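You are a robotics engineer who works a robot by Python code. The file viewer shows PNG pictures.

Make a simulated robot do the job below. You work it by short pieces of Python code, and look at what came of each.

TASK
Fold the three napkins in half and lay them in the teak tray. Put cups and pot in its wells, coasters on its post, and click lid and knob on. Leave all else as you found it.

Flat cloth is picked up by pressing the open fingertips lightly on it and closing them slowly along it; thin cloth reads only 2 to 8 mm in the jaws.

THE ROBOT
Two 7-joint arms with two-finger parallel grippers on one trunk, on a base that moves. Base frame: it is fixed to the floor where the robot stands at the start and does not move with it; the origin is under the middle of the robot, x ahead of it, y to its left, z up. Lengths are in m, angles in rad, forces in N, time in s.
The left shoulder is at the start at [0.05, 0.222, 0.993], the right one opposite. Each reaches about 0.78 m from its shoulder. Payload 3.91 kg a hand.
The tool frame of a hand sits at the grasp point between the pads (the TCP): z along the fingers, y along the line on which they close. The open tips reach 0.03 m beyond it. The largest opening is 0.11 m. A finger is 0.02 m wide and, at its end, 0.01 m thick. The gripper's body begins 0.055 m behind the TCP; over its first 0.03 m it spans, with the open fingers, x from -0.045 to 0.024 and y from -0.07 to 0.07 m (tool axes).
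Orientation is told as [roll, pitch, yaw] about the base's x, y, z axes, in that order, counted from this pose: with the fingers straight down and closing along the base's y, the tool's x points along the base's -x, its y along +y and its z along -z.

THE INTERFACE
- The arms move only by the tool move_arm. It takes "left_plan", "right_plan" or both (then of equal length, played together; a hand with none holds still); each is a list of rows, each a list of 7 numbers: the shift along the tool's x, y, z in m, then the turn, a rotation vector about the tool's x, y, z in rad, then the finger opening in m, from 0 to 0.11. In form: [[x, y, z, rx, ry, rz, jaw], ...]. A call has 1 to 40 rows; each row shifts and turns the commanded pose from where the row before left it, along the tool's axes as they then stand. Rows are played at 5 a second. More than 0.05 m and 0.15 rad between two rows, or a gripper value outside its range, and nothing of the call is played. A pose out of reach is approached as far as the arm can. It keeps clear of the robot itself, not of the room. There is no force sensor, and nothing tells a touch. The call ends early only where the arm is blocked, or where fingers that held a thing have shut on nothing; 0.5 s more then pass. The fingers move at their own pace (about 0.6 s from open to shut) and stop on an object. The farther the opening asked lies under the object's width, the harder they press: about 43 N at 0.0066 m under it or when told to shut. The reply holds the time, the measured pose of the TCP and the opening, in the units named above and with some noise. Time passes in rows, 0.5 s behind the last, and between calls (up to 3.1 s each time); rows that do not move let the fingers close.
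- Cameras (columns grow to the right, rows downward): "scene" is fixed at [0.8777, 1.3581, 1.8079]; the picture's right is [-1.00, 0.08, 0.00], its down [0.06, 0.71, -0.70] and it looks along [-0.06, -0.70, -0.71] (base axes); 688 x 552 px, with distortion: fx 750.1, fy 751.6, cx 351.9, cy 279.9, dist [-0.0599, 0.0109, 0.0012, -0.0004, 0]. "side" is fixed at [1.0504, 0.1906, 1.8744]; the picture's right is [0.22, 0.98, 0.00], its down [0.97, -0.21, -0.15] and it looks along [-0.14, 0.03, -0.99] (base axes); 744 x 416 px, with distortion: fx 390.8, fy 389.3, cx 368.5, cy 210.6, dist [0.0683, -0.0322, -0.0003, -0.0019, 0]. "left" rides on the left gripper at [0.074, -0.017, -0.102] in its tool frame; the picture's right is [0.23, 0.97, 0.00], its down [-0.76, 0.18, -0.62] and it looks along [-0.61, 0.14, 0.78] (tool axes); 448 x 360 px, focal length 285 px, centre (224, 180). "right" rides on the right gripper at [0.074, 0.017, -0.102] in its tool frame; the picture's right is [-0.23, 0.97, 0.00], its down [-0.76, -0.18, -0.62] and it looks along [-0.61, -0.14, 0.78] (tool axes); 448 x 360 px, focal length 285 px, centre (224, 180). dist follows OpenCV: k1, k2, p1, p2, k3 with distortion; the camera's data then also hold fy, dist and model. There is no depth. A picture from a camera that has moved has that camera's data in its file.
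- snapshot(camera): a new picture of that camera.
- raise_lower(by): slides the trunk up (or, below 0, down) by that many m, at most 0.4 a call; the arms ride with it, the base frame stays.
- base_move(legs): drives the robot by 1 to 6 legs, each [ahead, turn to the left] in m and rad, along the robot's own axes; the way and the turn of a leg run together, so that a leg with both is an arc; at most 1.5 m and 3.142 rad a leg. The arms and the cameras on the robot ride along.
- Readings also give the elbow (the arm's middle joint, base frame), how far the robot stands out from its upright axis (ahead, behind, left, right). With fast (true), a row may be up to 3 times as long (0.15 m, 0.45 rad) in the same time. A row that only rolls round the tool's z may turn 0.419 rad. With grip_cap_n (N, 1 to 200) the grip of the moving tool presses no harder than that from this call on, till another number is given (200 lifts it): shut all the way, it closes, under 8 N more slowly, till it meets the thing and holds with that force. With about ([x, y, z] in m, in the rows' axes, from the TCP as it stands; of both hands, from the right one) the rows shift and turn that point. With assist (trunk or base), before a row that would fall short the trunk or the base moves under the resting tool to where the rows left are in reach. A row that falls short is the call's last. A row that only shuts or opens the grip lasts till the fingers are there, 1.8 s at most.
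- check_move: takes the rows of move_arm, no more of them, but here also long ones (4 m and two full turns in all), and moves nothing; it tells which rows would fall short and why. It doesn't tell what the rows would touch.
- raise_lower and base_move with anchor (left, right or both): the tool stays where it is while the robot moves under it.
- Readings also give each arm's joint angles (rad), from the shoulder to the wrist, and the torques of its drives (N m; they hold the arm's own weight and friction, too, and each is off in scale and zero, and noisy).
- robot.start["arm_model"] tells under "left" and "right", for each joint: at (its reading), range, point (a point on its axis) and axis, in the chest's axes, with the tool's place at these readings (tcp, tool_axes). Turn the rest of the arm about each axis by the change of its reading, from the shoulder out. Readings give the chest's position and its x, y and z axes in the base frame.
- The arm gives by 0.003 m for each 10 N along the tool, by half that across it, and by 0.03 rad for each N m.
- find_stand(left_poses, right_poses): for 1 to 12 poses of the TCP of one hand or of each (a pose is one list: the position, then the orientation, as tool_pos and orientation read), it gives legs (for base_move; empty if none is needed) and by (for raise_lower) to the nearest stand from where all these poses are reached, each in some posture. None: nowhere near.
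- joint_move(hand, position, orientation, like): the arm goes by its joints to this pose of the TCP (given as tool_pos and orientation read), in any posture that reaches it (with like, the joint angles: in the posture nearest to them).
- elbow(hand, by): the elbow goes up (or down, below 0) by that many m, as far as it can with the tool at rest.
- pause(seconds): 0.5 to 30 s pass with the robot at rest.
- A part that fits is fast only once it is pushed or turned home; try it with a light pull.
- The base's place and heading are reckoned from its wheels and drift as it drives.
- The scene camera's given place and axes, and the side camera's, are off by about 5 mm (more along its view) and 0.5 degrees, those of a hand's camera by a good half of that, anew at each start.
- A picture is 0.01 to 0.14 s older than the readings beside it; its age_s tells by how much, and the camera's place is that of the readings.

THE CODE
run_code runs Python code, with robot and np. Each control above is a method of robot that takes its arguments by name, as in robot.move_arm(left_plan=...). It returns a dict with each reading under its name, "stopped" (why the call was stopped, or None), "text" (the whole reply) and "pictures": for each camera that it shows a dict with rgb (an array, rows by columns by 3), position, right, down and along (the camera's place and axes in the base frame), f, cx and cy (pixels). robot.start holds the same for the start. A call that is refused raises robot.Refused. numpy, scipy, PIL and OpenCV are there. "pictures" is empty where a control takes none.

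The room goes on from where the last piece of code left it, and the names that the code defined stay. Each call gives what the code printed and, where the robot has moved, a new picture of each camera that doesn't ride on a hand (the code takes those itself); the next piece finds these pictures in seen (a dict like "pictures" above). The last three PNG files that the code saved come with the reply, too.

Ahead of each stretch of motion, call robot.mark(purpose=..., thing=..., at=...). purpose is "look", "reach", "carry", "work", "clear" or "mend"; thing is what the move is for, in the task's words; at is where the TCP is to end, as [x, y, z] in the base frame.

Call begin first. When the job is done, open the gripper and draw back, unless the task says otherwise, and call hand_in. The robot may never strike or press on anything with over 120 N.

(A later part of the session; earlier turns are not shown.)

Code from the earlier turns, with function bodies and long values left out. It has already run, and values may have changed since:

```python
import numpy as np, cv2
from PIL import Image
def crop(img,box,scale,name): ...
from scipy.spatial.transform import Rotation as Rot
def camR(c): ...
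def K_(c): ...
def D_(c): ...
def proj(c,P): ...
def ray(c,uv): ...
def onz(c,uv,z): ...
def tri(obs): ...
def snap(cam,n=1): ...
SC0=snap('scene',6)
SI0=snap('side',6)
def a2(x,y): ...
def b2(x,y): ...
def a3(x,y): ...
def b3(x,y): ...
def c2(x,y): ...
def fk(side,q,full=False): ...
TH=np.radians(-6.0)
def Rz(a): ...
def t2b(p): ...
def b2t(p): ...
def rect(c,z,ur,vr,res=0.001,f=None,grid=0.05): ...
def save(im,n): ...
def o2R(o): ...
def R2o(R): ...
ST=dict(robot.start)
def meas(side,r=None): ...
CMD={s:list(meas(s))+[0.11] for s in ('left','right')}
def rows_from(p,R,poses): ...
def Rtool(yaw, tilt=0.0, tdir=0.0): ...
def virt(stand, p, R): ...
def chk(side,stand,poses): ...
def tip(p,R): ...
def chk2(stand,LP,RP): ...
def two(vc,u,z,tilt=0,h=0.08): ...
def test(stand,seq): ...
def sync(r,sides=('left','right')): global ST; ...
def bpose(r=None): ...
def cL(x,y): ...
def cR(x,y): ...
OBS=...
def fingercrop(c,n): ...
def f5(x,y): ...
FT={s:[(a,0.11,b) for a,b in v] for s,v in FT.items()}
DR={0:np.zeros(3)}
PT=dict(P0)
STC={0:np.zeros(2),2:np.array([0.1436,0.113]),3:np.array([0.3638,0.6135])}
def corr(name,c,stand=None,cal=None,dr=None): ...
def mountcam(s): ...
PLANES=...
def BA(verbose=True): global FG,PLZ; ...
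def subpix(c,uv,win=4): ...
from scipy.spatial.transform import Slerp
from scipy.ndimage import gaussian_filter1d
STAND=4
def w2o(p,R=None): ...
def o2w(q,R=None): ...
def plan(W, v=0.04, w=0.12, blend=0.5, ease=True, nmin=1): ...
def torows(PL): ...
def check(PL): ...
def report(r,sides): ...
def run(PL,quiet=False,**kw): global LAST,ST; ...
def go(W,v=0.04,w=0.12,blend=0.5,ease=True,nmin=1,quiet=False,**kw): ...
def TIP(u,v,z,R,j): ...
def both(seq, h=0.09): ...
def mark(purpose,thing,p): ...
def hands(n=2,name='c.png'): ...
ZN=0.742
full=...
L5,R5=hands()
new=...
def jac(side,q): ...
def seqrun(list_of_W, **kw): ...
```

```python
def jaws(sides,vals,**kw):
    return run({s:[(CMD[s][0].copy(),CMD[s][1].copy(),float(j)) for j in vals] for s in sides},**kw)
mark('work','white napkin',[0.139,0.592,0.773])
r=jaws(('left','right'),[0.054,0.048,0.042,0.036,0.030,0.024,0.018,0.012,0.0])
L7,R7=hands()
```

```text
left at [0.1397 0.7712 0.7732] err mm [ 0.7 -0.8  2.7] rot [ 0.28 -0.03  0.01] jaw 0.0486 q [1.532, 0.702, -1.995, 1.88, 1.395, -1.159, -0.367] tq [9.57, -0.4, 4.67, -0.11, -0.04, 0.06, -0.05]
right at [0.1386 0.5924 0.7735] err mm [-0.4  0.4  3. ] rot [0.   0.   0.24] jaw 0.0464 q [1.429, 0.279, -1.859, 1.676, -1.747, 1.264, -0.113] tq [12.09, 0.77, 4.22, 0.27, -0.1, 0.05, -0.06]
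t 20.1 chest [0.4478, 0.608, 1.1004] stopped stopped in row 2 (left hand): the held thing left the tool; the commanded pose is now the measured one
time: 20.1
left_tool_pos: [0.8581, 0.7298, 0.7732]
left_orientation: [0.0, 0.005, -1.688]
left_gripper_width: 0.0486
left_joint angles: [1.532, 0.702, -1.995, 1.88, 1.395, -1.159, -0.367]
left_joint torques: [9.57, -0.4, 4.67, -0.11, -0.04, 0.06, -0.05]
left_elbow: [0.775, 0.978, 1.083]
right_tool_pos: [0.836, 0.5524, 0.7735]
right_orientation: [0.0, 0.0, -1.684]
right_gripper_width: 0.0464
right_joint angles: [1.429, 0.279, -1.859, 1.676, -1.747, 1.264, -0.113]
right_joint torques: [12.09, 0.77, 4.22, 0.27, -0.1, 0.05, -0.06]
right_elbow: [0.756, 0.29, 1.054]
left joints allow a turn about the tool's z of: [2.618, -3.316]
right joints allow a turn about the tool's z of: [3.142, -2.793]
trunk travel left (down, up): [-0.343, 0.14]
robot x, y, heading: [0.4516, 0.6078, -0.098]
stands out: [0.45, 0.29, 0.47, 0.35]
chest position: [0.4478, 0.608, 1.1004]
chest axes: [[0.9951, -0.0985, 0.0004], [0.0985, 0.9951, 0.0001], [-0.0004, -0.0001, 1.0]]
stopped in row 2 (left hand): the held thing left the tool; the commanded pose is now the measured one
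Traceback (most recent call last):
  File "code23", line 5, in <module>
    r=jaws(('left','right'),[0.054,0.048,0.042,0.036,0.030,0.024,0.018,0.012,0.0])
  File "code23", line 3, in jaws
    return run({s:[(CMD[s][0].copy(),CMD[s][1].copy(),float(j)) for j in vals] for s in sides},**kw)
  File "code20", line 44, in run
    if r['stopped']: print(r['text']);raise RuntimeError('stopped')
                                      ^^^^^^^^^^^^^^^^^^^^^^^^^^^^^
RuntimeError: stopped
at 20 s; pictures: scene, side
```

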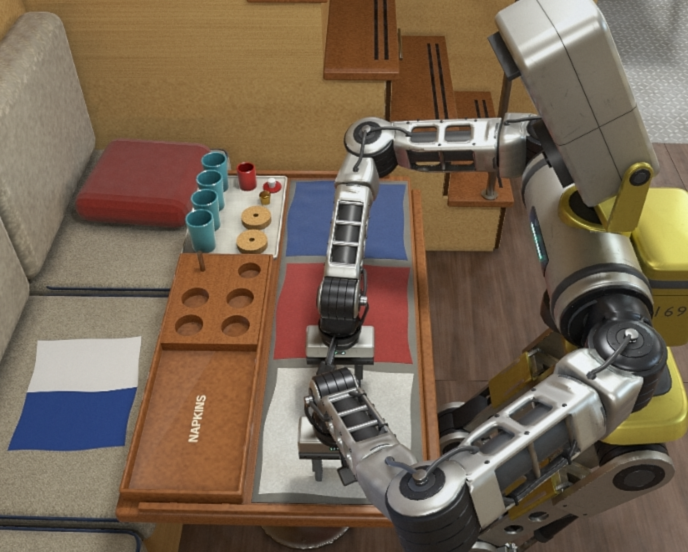

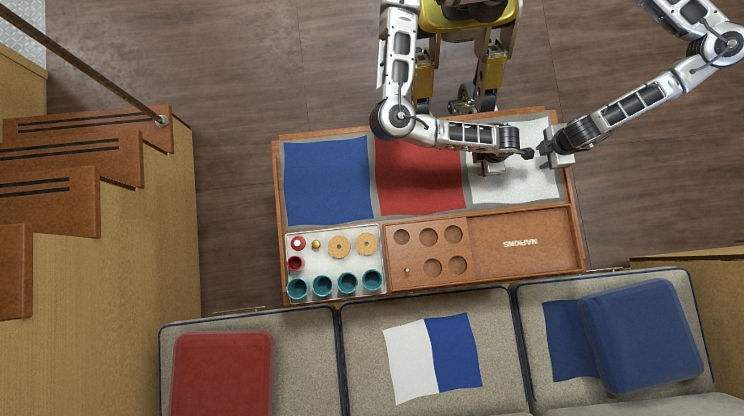

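```python
sync(LAST);CMD['left'][2]=0.048;CMD['right'][2]=0.048
L7,R7=hands()
```

```text
at 20 s; pictures: c.png
```

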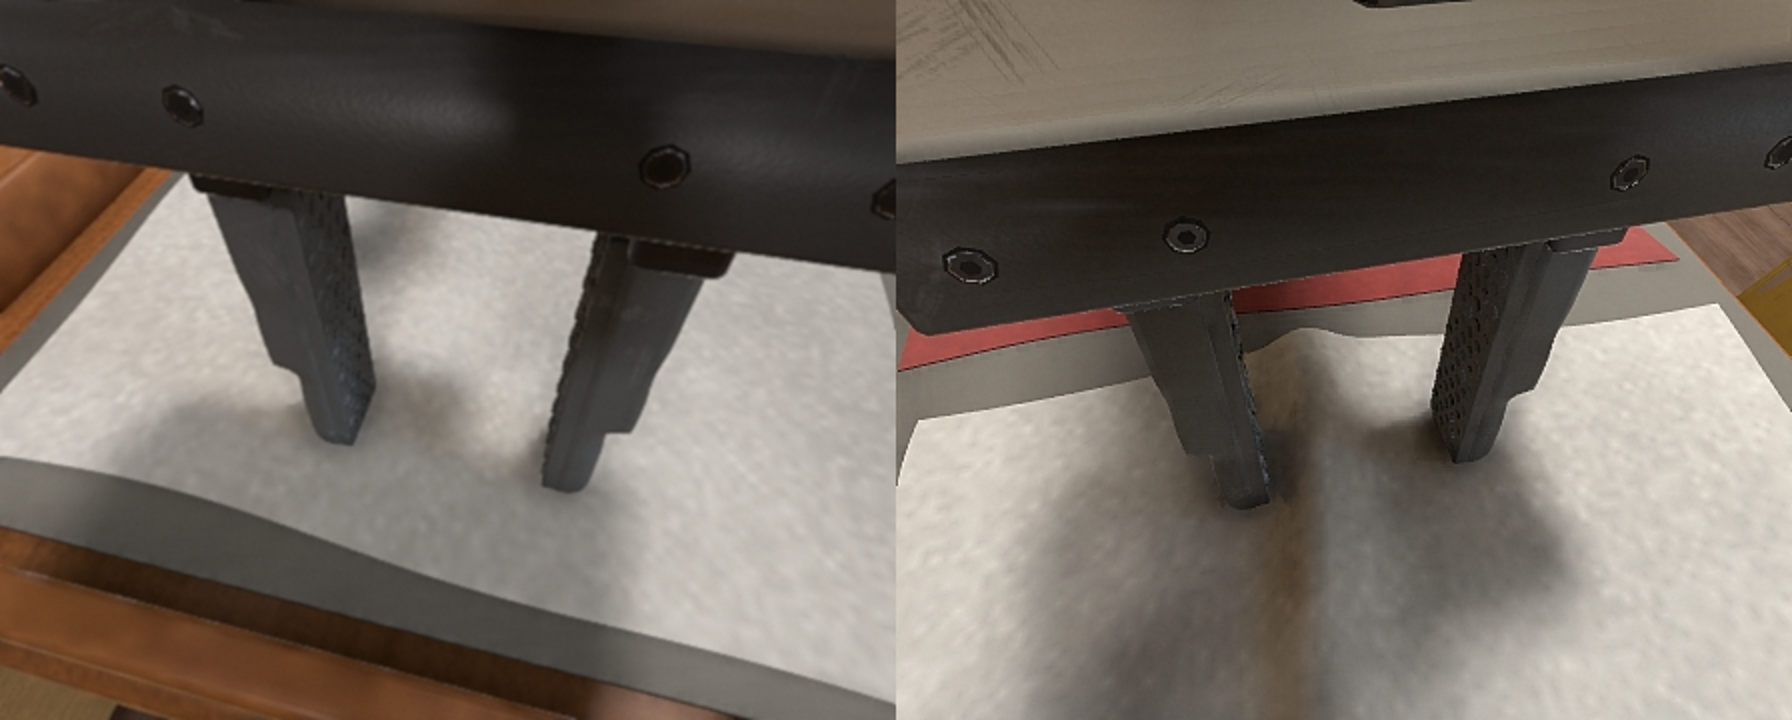

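```python
def run(PL,quiet=False,**kw):
    global ST,LAST
    r=robot.move_arm(**torows(PL),**kw);ST=r;LAST=r
    for s in PL: CMD[s]=[PL[s][-1][0].copy(),PL[s][-1][1].copy(),PL[s][-1][2]]
    if not quiet or r['stopped']: report(r,PL.keys())
    if r['stopped']:
        if 'now the measured' in r['text']: sync(r,PL.keys())
        raise RuntimeError('stopped: '+str(r['stopped']))
    return r
W=both([(0.139,0.682,0.7405,0,j) for j in (0.048,0.044,0.040,0.036,0.032)])
try: r=run({s:[w2o(p,R)+(j,) for p,R,j in W[s]] for s in W})
except RuntimeError as e: print(e)
L7,R7=hands()
```

```text
left at [0.1383 0.7713 0.7731] err mm [-0.7 -0.7  2.6] rot [ 0.    0.   -0.16] jaw 0.0315 q [1.529, 0.707, -1.995, 1.885, 1.391, -1.154, -0.368] tq [8.49, 0.59, 4.0, -0.88, -0.42, 0.16, -0.03]
right at [0.1394 0.5925 0.7733] err mm [0.4 0.5 2.8] rot [0.24 0.09 0.13] jaw 0.0312 q [1.426, 0.281, -1.857, 1.67, -1.747, 1.26, -0.117] tq [10.84, 0.23, 3.0, -0.66, -0.44, -0.06, -0.03]
t 21.5 chest [0.4471, 0.6079, 1.1006] stopped None
at 22 s; pictures: scene, side, c.png
```

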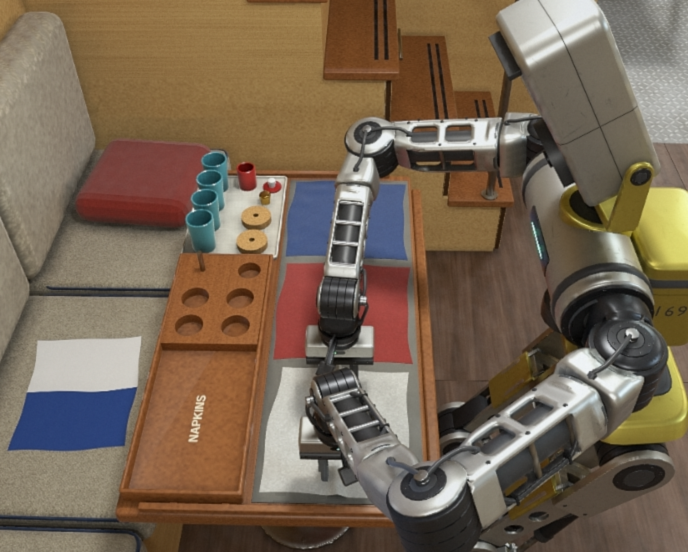

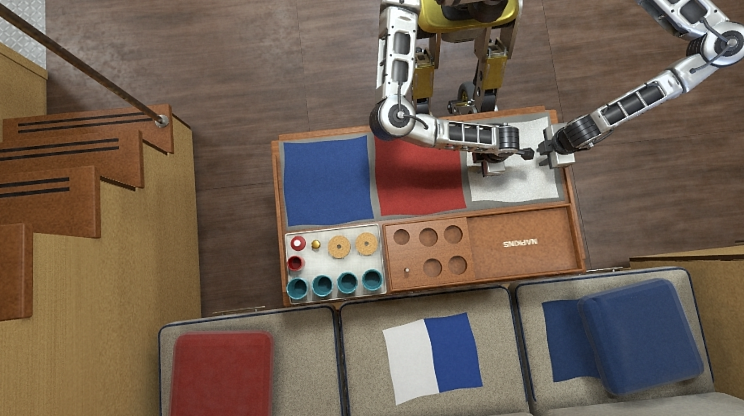

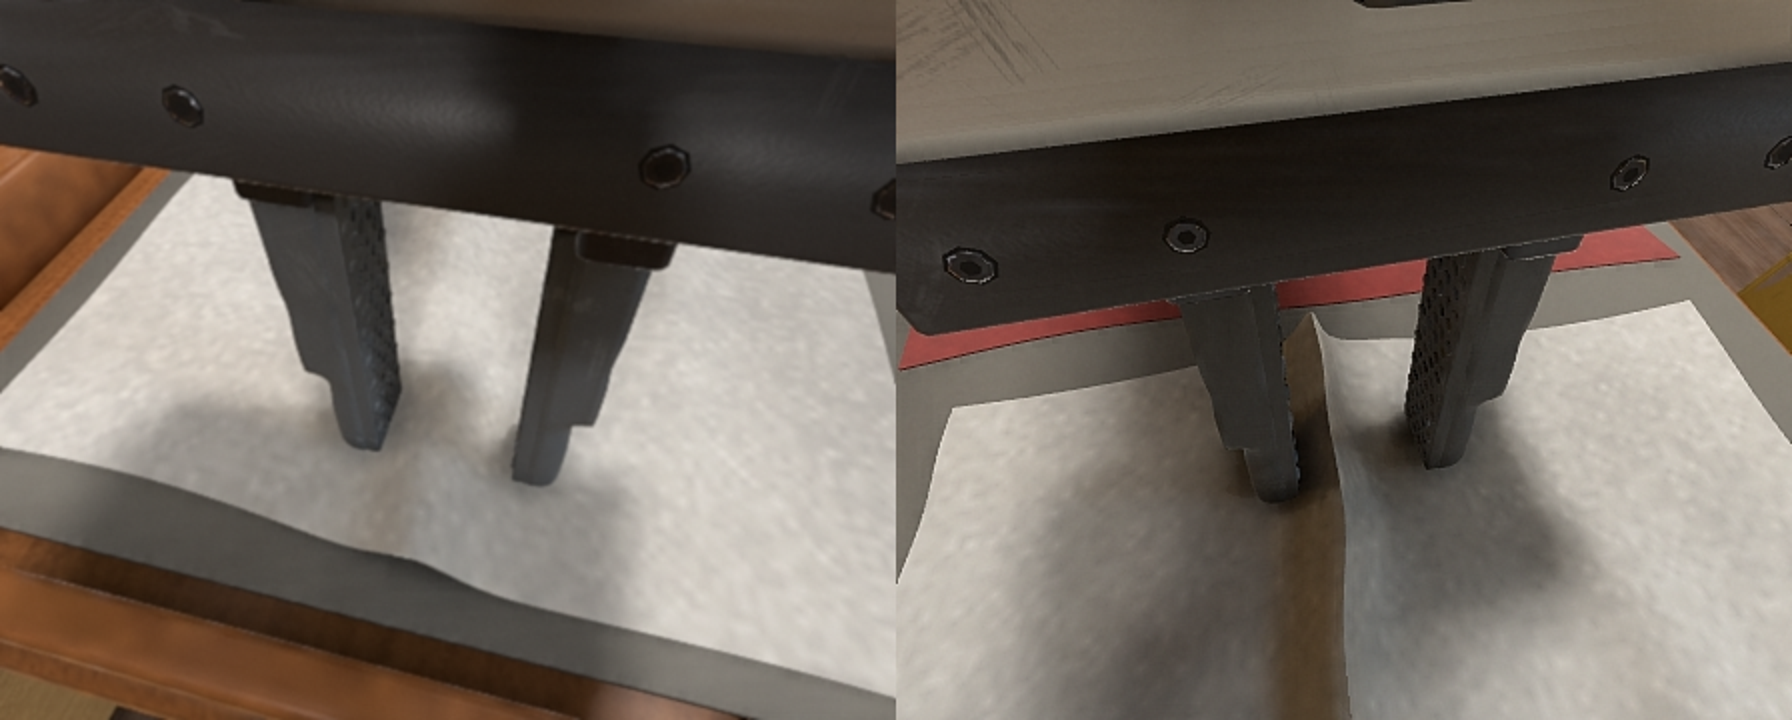

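```python
W=both([(0.139,0.682,0.7405,0,j) for j in (0.028,0.024,0.020,0.016)])
try: r=run({s:[w2o(p,R)+(j,) for p,R,j in W[s]] for s in W})
except RuntimeError as e: print(e)
L8,R8=hands()
```

```text
left at [0.1385 0.7714 0.7732] err mm [-0.5 -0.6  2.7] rot [-0.3  -0.14  0.13] jaw 0.0154 q [1.529, 0.71, -1.993, 1.888, 1.388, -1.15, -0.365] tq [8.58, 0.74, 3.76, -0.22, -0.25, -0.06, -0.04]
right at [0.1392 0.5924 0.7733] err mm [0.2 0.4 2.8] rot [ 0.38 -0.16  0.01] jaw 0.0152 q [1.426, 0.283, -1.857, 1.676, -1.751, 1.258, -0.113] tq [10.78, 1.16, 2.77, -0.86, -0.41, 0.24, -0.1]
t 23.3 chest [0.4472, 0.608, 1.1006] stopped None
at 23 s; pictures: scene, side, c.png
```

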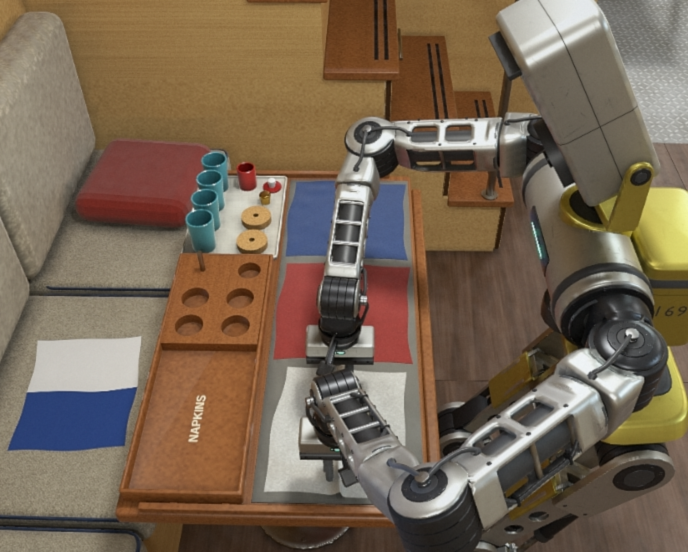

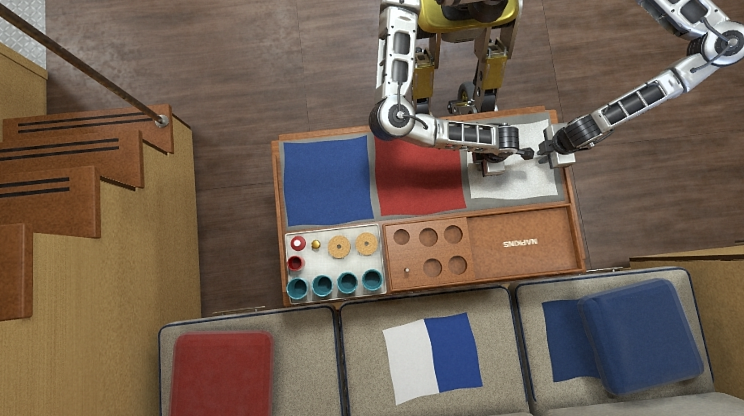

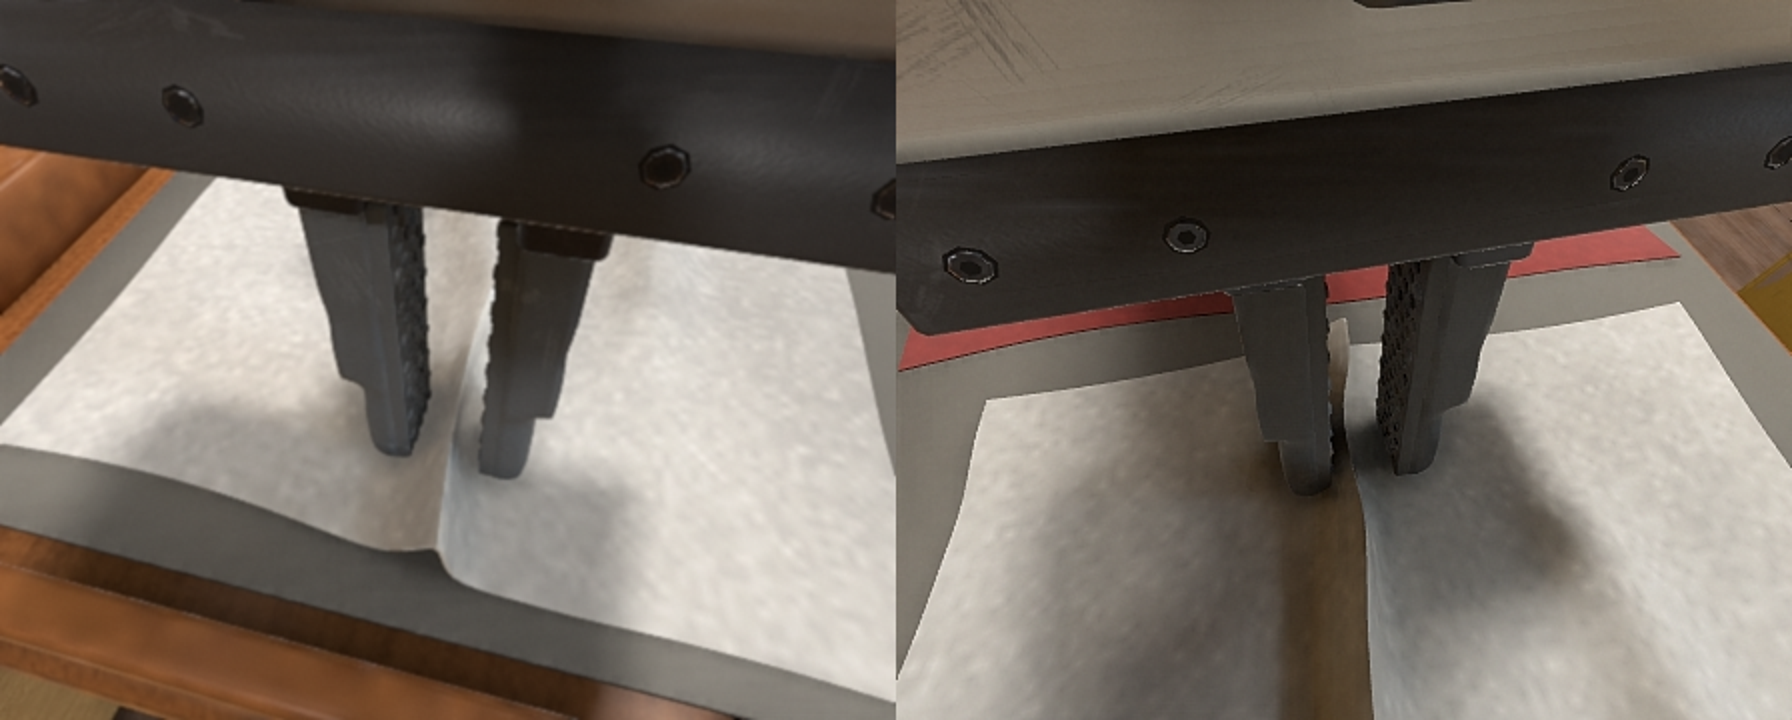

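```python
W=both([(0.139,0.682,z,0,j) for z,j in ((0.741,0.011),(0.7415,0.006),(0.742,0.0),(0.742,0.0))])
try: r=run({s:[w2o(p,R)+(j,) for p,R,j in W[s]] for s in W})
except RuntimeError as e: print(e)
L8,R8=hands()
SC=snap('scene',2);SI=snap('side',2)
save(np.hstack([rect(corr('scene',SC),0.7427,(-0.02,0.3),(0.53,0.85),0.0005),rect(corr('side',SI),0.7427,(-0.02,0.3),(0.53,0.85),0.0005)]),'a.png')
```

```text
left at [0.1391 0.7713 0.7734] err mm [ 0.1 -0.7  1.4] rot [0.   0.   0.01] jaw 0.0055 q [1.529, 0.707, -1.991, 1.885, 1.391, -1.157, -0.365] tq [10.24, -0.35, 5.04, 0.27, -0.1, 0.03, -0.02]
right at [0.1408 0.5926 0.7736] err mm [1.8 0.6 1.6] rot [ 0.1  -0.13  0.01] jaw 0.0064 q [1.429, 0.279, -1.855, 1.67, -1.747, 1.264, -0.113] tq [12.04, 0.5, 4.55, 0.19, -0.05, 0.09, -0.07]
t 24.8 chest [0.4479, 0.608, 1.1004] stopped stopped in row 2 (right hand): the held thing left the tool; the commanded pose is now the measured one
stopped: stopped in row 2 (right hand): the held thing left the tool; the commanded pose is now the measured one
at 25 s; pictures: scene, side, c.png, a.png
```

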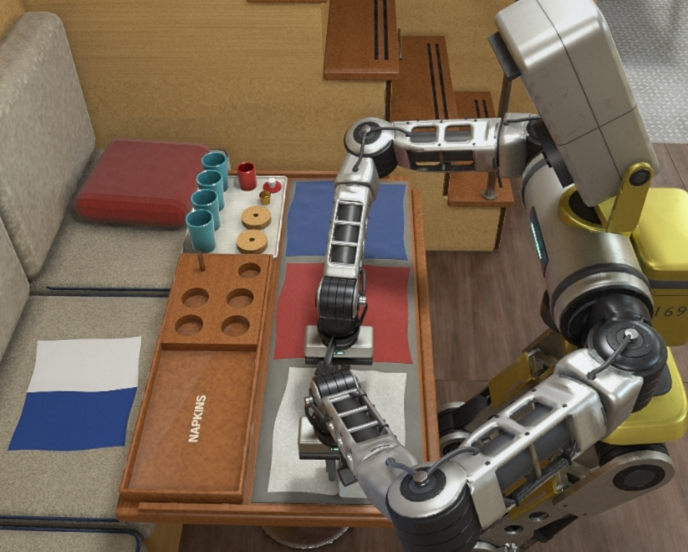

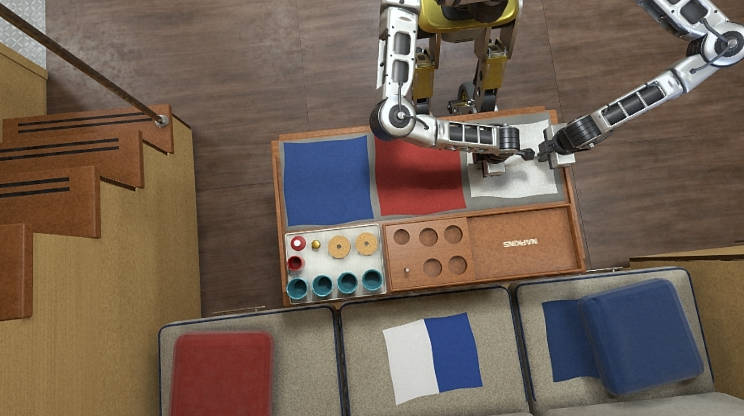

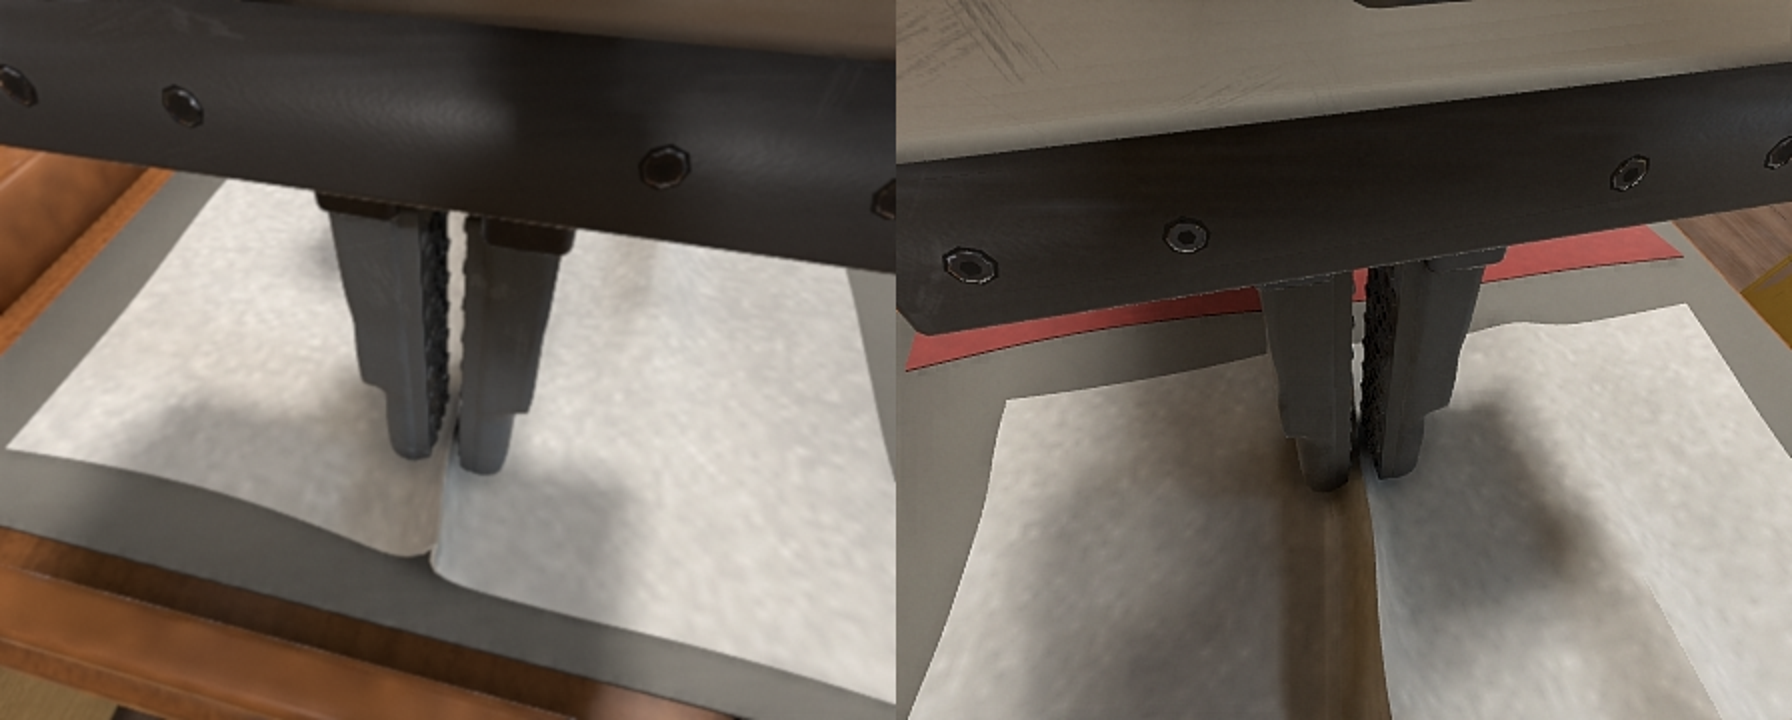

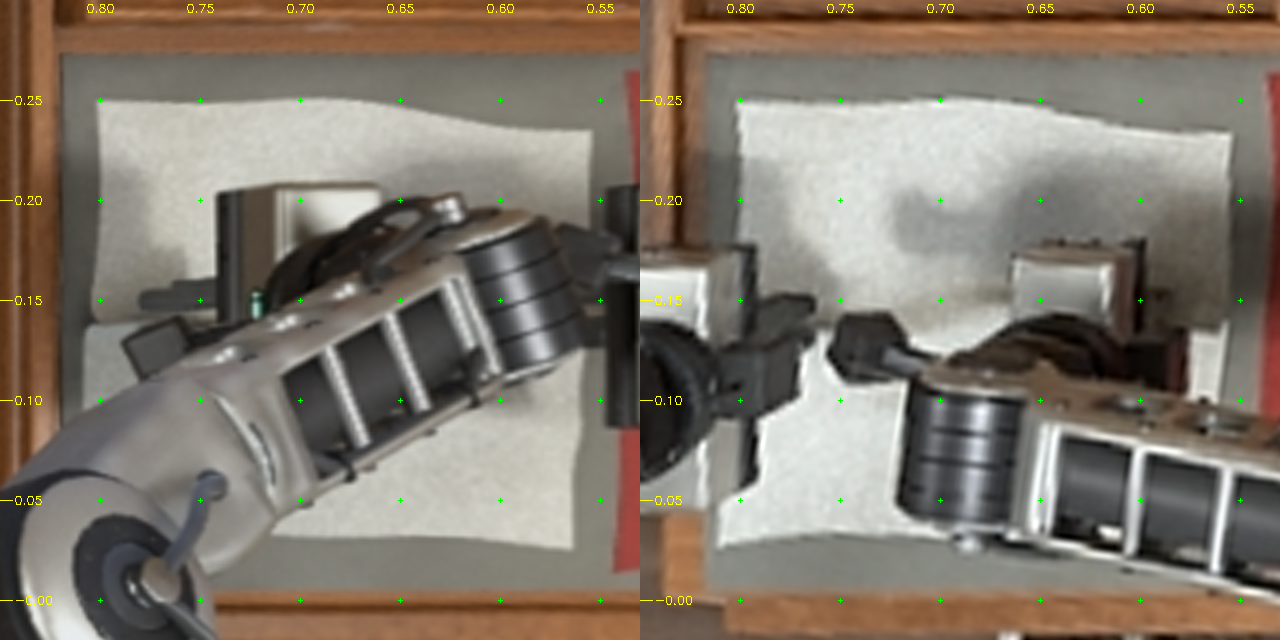

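```python
try: r=jaws(('left','right'),[0.0,0.0])
except RuntimeError as e: print(e)
CMD['left'][2]=CMD['right'][2]=0.0
try: r=go(both([(0.139,0.682,0.80,0,0.0)]),v=0.015)
except RuntimeError as e: print(e)
L8,R8=hands()
```

```text
left at [0.1391 0.7712 0.7736] err mm [ 0.  -0.1  0.2] rot [0. 0. 0.] jaw 0.0018 q [1.529, 0.707, -1.991, 1.887, 1.391, -1.157, -0.365] tq [10.67, 0.11, 5.4, 0.48, -0.06, -0.06, -0.02]
right at [0.1409 0.5927 0.7737] err mm [0.1 0.1 0.1] rot [ 0.    0.   -0.11] jaw 0.002 q [1.428, 0.279, -1.855, 1.67, -1.747, 1.264, -0.113] tq [12.69, 0.78, 4.55, 0.2, -0.01, 0.17, -0.08]
t 25.5 chest [0.4481, 0.608, 1.1005] stopped None
left at [0.139  0.7721 0.8302] err mm [0.  0.1 0.2] rot [0.   0.   0.01] jaw 0.0018 q [1.632, 0.754, -1.922, 1.96, 1.492, -1.267, -0.379] tq [10.36, 0.1, 5.17, 0.2, -0.05, -0.1, 0.01]
right at [0.1392 0.592  0.8301] err mm [ 0.2 -0.   0.1] rot [ 0.11 -0.01 -0.1 ] jaw 0.002 q [1.524, 0.311, -1.782, 1.749, -1.656, 1.354, -0.099] tq [12.74, 0.1, 4.85, -0.45, 0.09, 0.3, -0.14]
t 26.9 chest [0.448, 0.608, 1.1005] stopped None
at 27 s; pictures: scene, side, c.png
```

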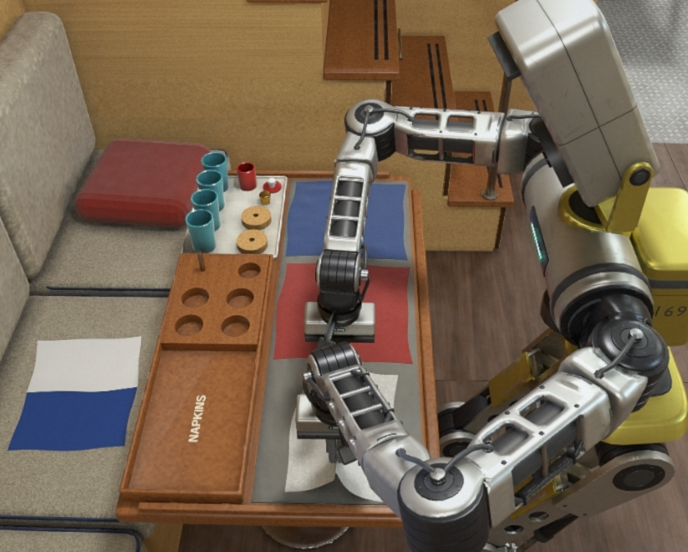

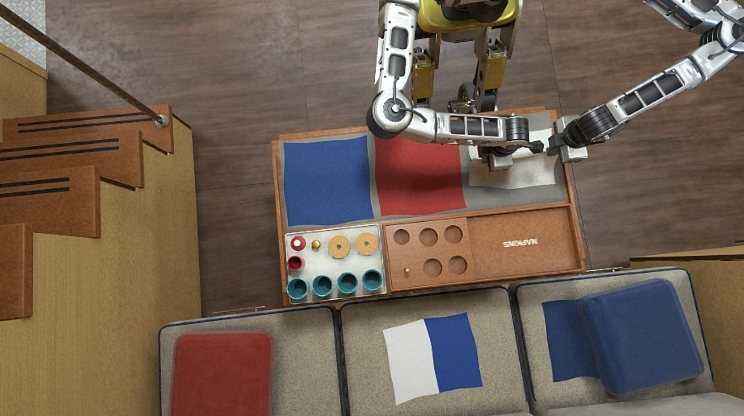

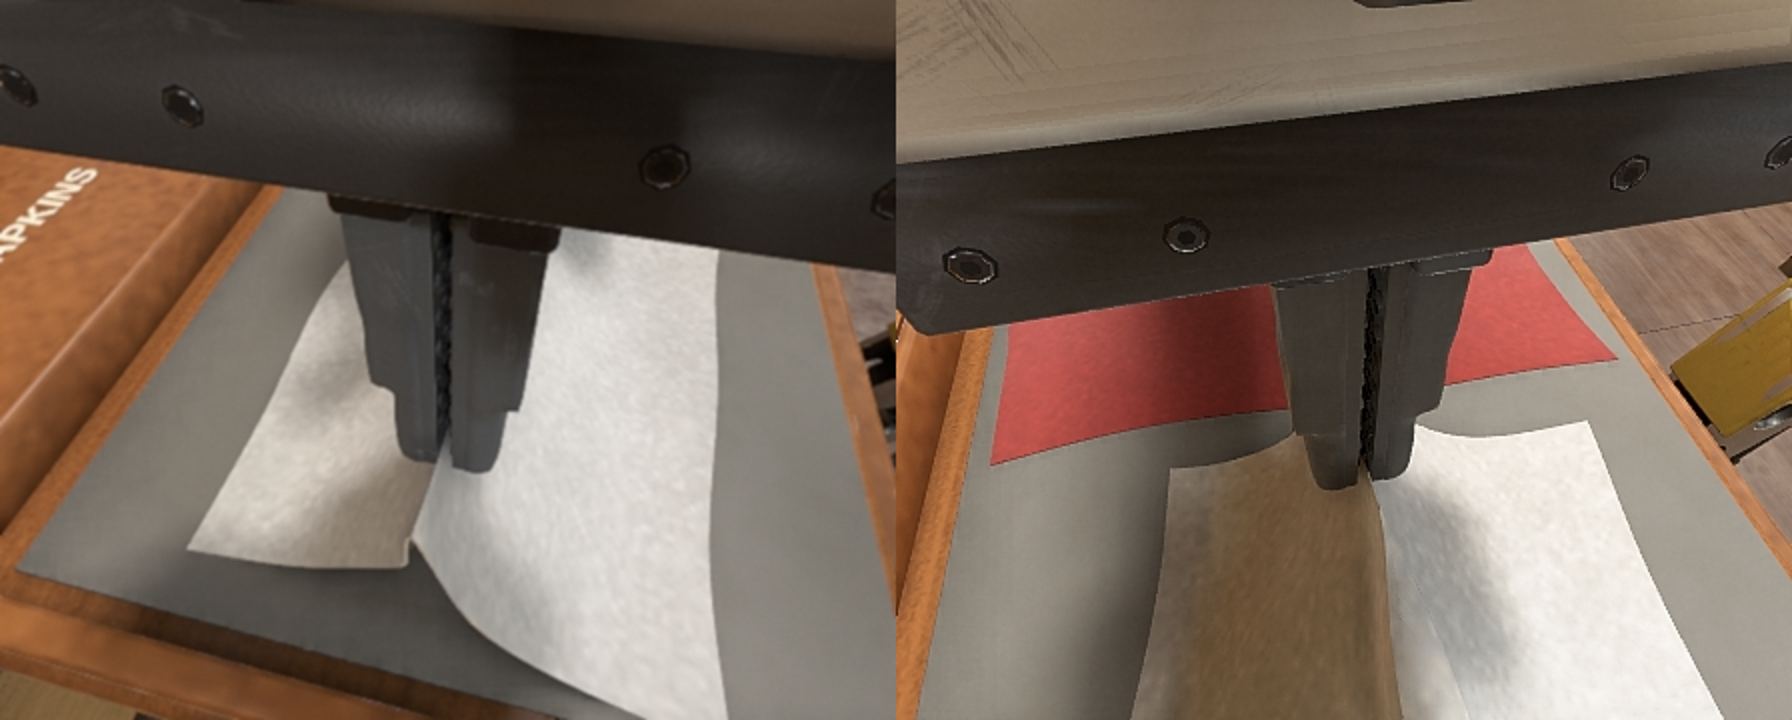

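```python
def bestz(c1,c2,ur,vr,zs,res=0.0005):
    out=[]
    for z in zs:
        a=rect(c1,z,ur,vr,res,grid=None)[...,2].astype(np.float32);b=rect(c2,z,ur,vr,res,grid=None)[...,2].astype(np.float32)
        a=cv2.GaussianBlur(a,(0,0),2);b=cv2.GaussianBlur(b,(0,0),2)
        out.append(np.corrcoef(a.ravel(),b.ravel())[0,1])
    return zs[int(np.argmax(out))],max(out)
zs=np.arange(0.735,0.76,0.0005)
print(bestz(corr('scene',SC0),corr('side',SI0),(0.36,0.395),(0.61,0.73),zs),bestz(corr('left',L5,4),corr('side',SI0),(0.36,0.395),(0.62,0.72),zs))
save(rect(corr('side',SI0),0.77,(0.26,0.5),(0.27,0.86),0.0004),'a.png')
mark('carry','white napkin',[0.32,0.578,0.785])
try: r=go(both([(0.14,0.682,0.90,0,0.0),(0.45,0.668,0.905,35,0.0)]),v=0.025,blend=0.8)
except RuntimeError as e: print(e)
L8,R8=hands()
```

```text
(np.float64(0.7484999999999985), np.float64(0.9672691383703126)) (np.float64(0.7479999999999986), np.float64(0.9525061978422376))
left at [0.4324 0.7585 0.9304] err mm [-0.4  0.5  0.8] rot [-0.19 -0.16 -0.27] jaw 0.0018 q [1.639, 0.335, -1.775, 0.988, 1.314, -0.972, -0.805] tq [15.12, 0.96, 4.65, -1.55, -0.61, 0.27, 0.06]
right at [0.4328 0.5782 0.9303] err mm [-0.   0.2  0.7] rot [ 0.15 -0.2   0.01] jaw 0.002 q [1.604, 0.03, -1.728, 0.763, -1.897, 1.056, -0.684] tq [16.94, 1.92, 2.57, -1.35, -0.62, -0.06, -0.05]
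t 30.8 chest [0.448, 0.608, 1.1005] stopped None
at 32 s; pictures: scene, side, a.png, c.png
```

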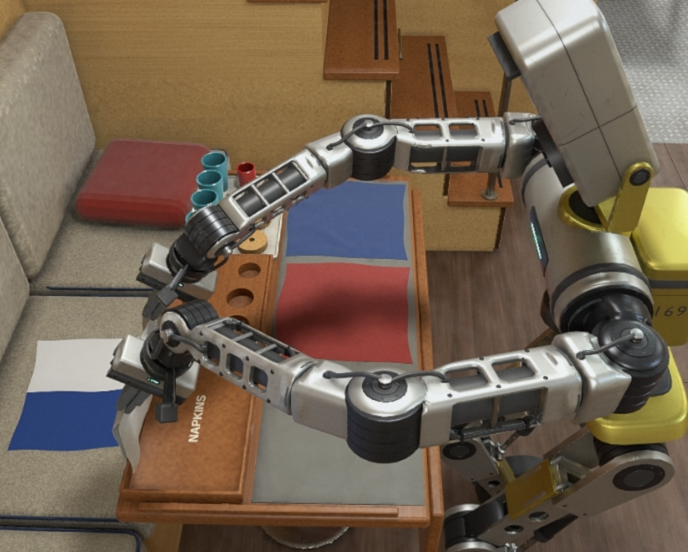

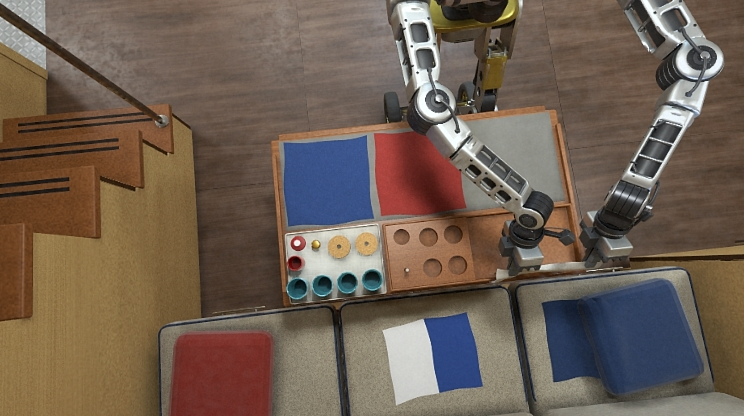

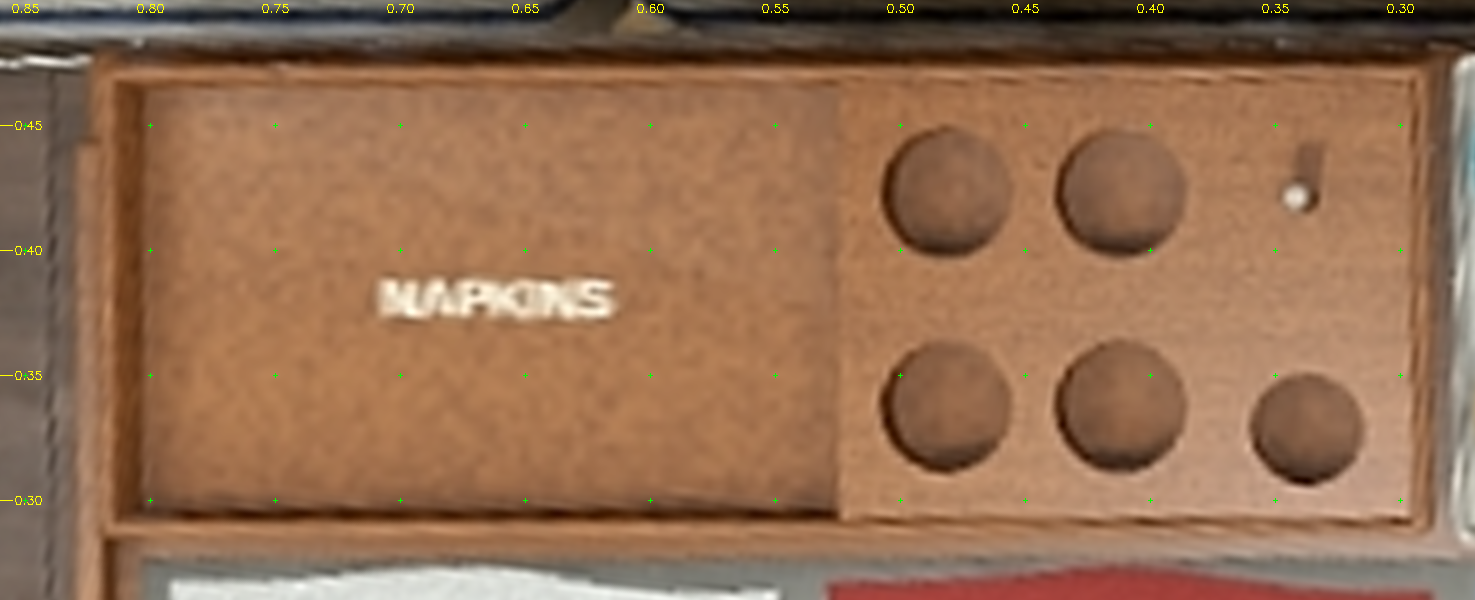

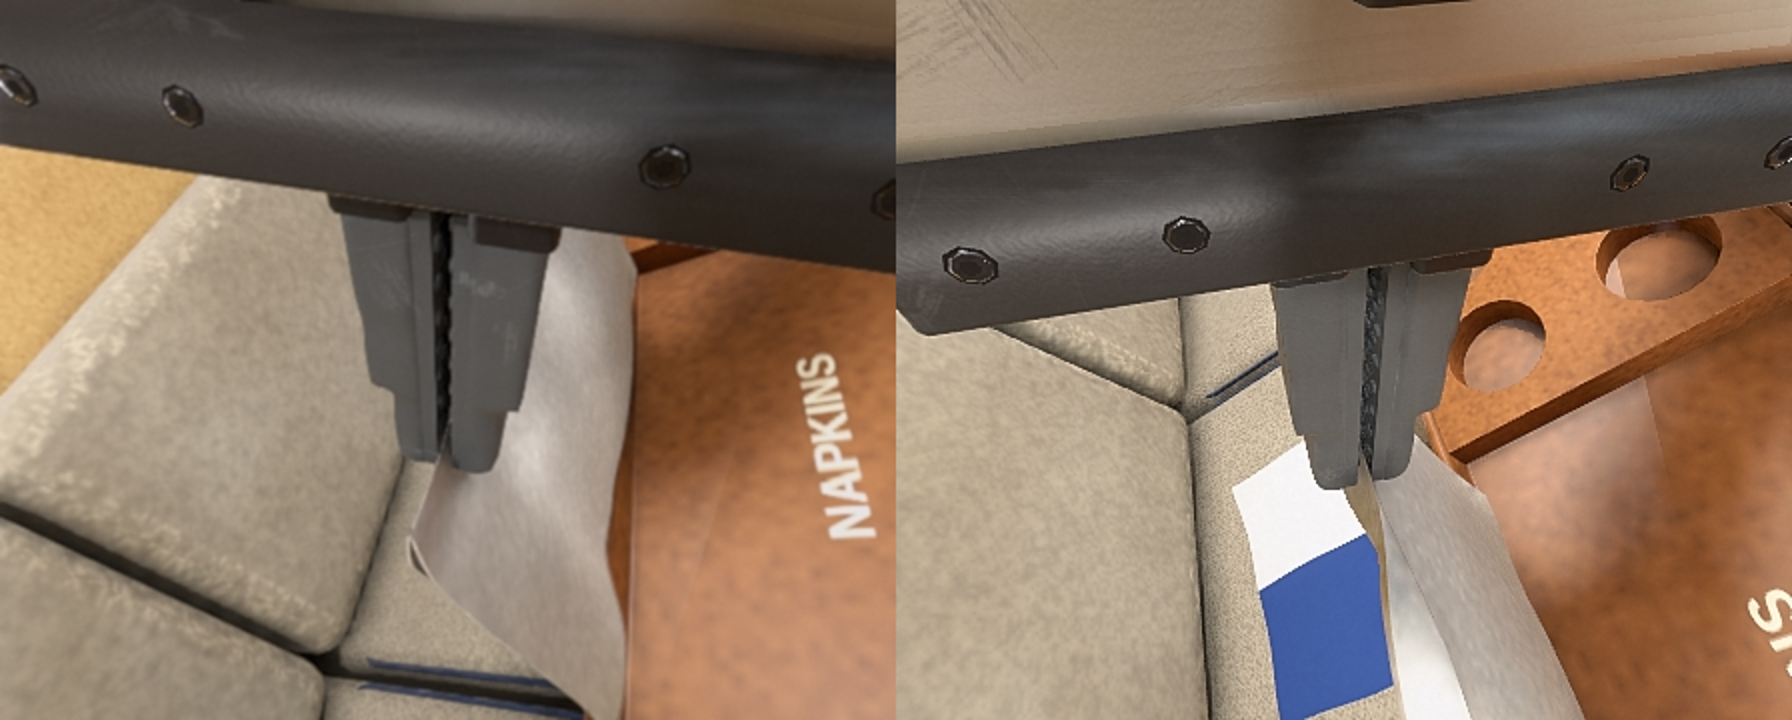

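```python
SC=snap('scene',3);SI=snap('side',3)
crop(SC['rgb'],(90,330,230,510),6,'a.png');crop(SI['rgb'],(470,200,660,300),7,'b.png')
```

```text
at 32 s; pictures: a.png, b.png
```

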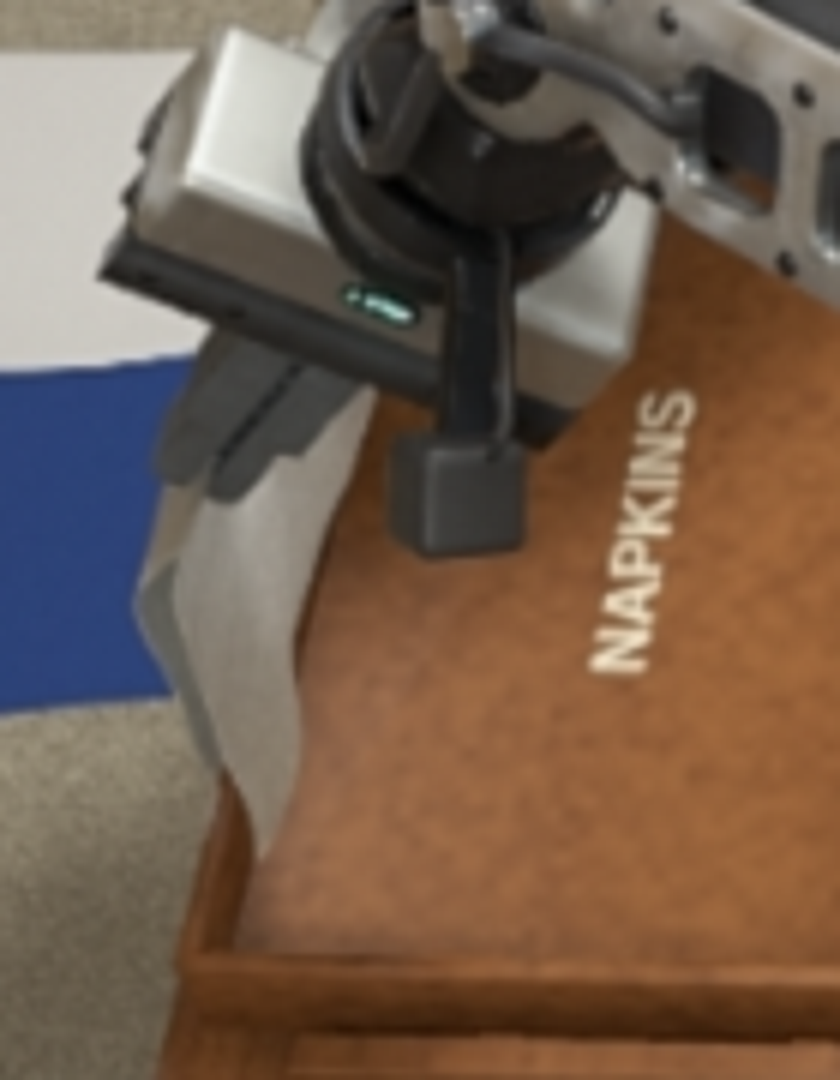

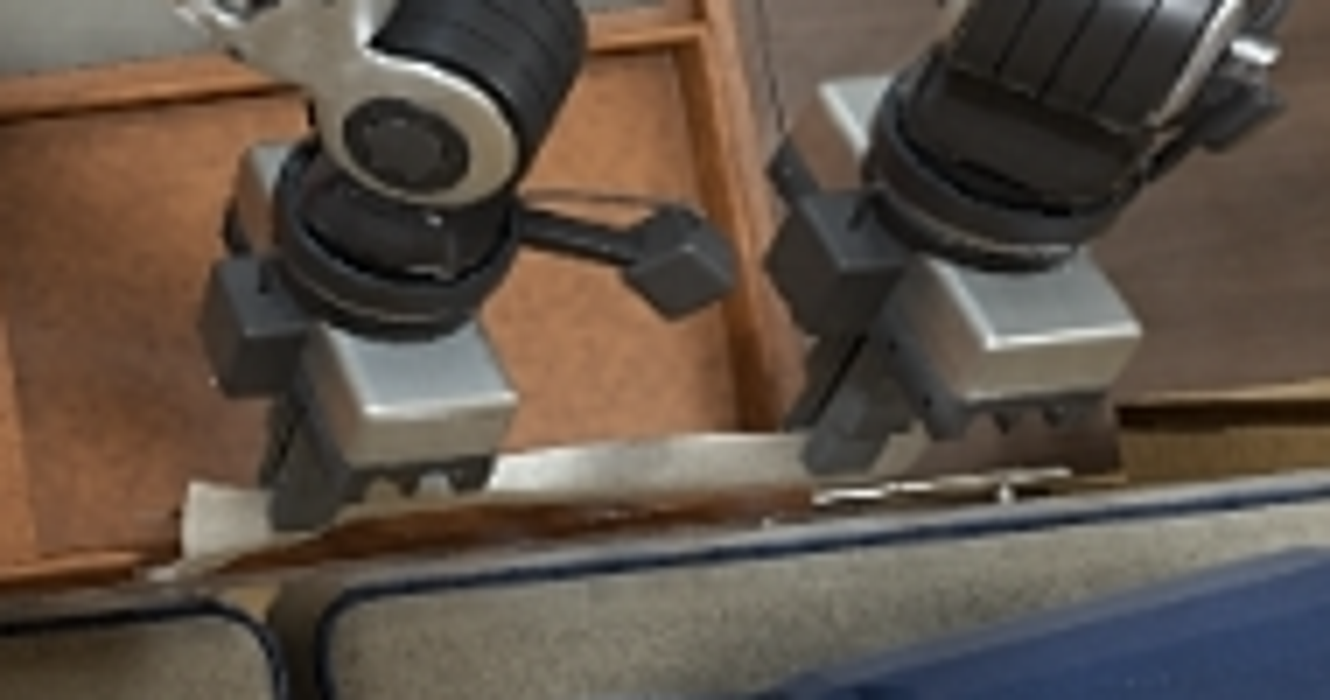

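```python
sc=corr('scene',SC)
P,e=tri([(sc,(90+262/6,330+858/6)),(corr('left',L8,4),cL(590,719))]);print(b2t(P),e)
try: r=go(both([(0.436,0.668,0.868,35,0.0),(0.412,0.668,0.848,35,0.0),(0.385,0.668,0.818,33,0.0)]),v=0.012,blend=0.6)
except RuntimeError as e: print(e)
L8,R8=hands()
SC=snap('scene',2);SI=snap('side',2)
crop(SC['rgb'],(100,350,260,510),6,'a.png');crop(SI['rgb'],(450,190,640,300),7,'b.png')
```

```text
[0.45694442 0.79748682 0.78942919] [array([-3.5, -2. ]), array([-9.1, -5.1])]
left at [0.3688 0.7582 0.8433] err mm [0.2 0.2 0.1] rot [-0.35 -0.48 -0.16] jaw 0.0018 q [1.571, 0.464, -1.913, 1.326, 1.112, -0.892, -0.471] tq [14.34, 0.35, 5.64, -1.16, -0.4, 0.13, -0.04]
right at [0.3689 0.578  0.8432] err mm [ 0.2 -0.   0. ] rot [ 0.16 -0.14  0.01] jaw 0.002 q [1.513, 0.171, -1.834, 1.148, -2.072, 1.031, -0.344] tq [15.11, 0.51, 3.98, -1.59, -0.4, 0.0, -0.1]
t 34.8 chest [0.4481, 0.6081, 1.1006] stopped None
at 35 s; pictures: scene, side, c.png, a.png, b.png
```

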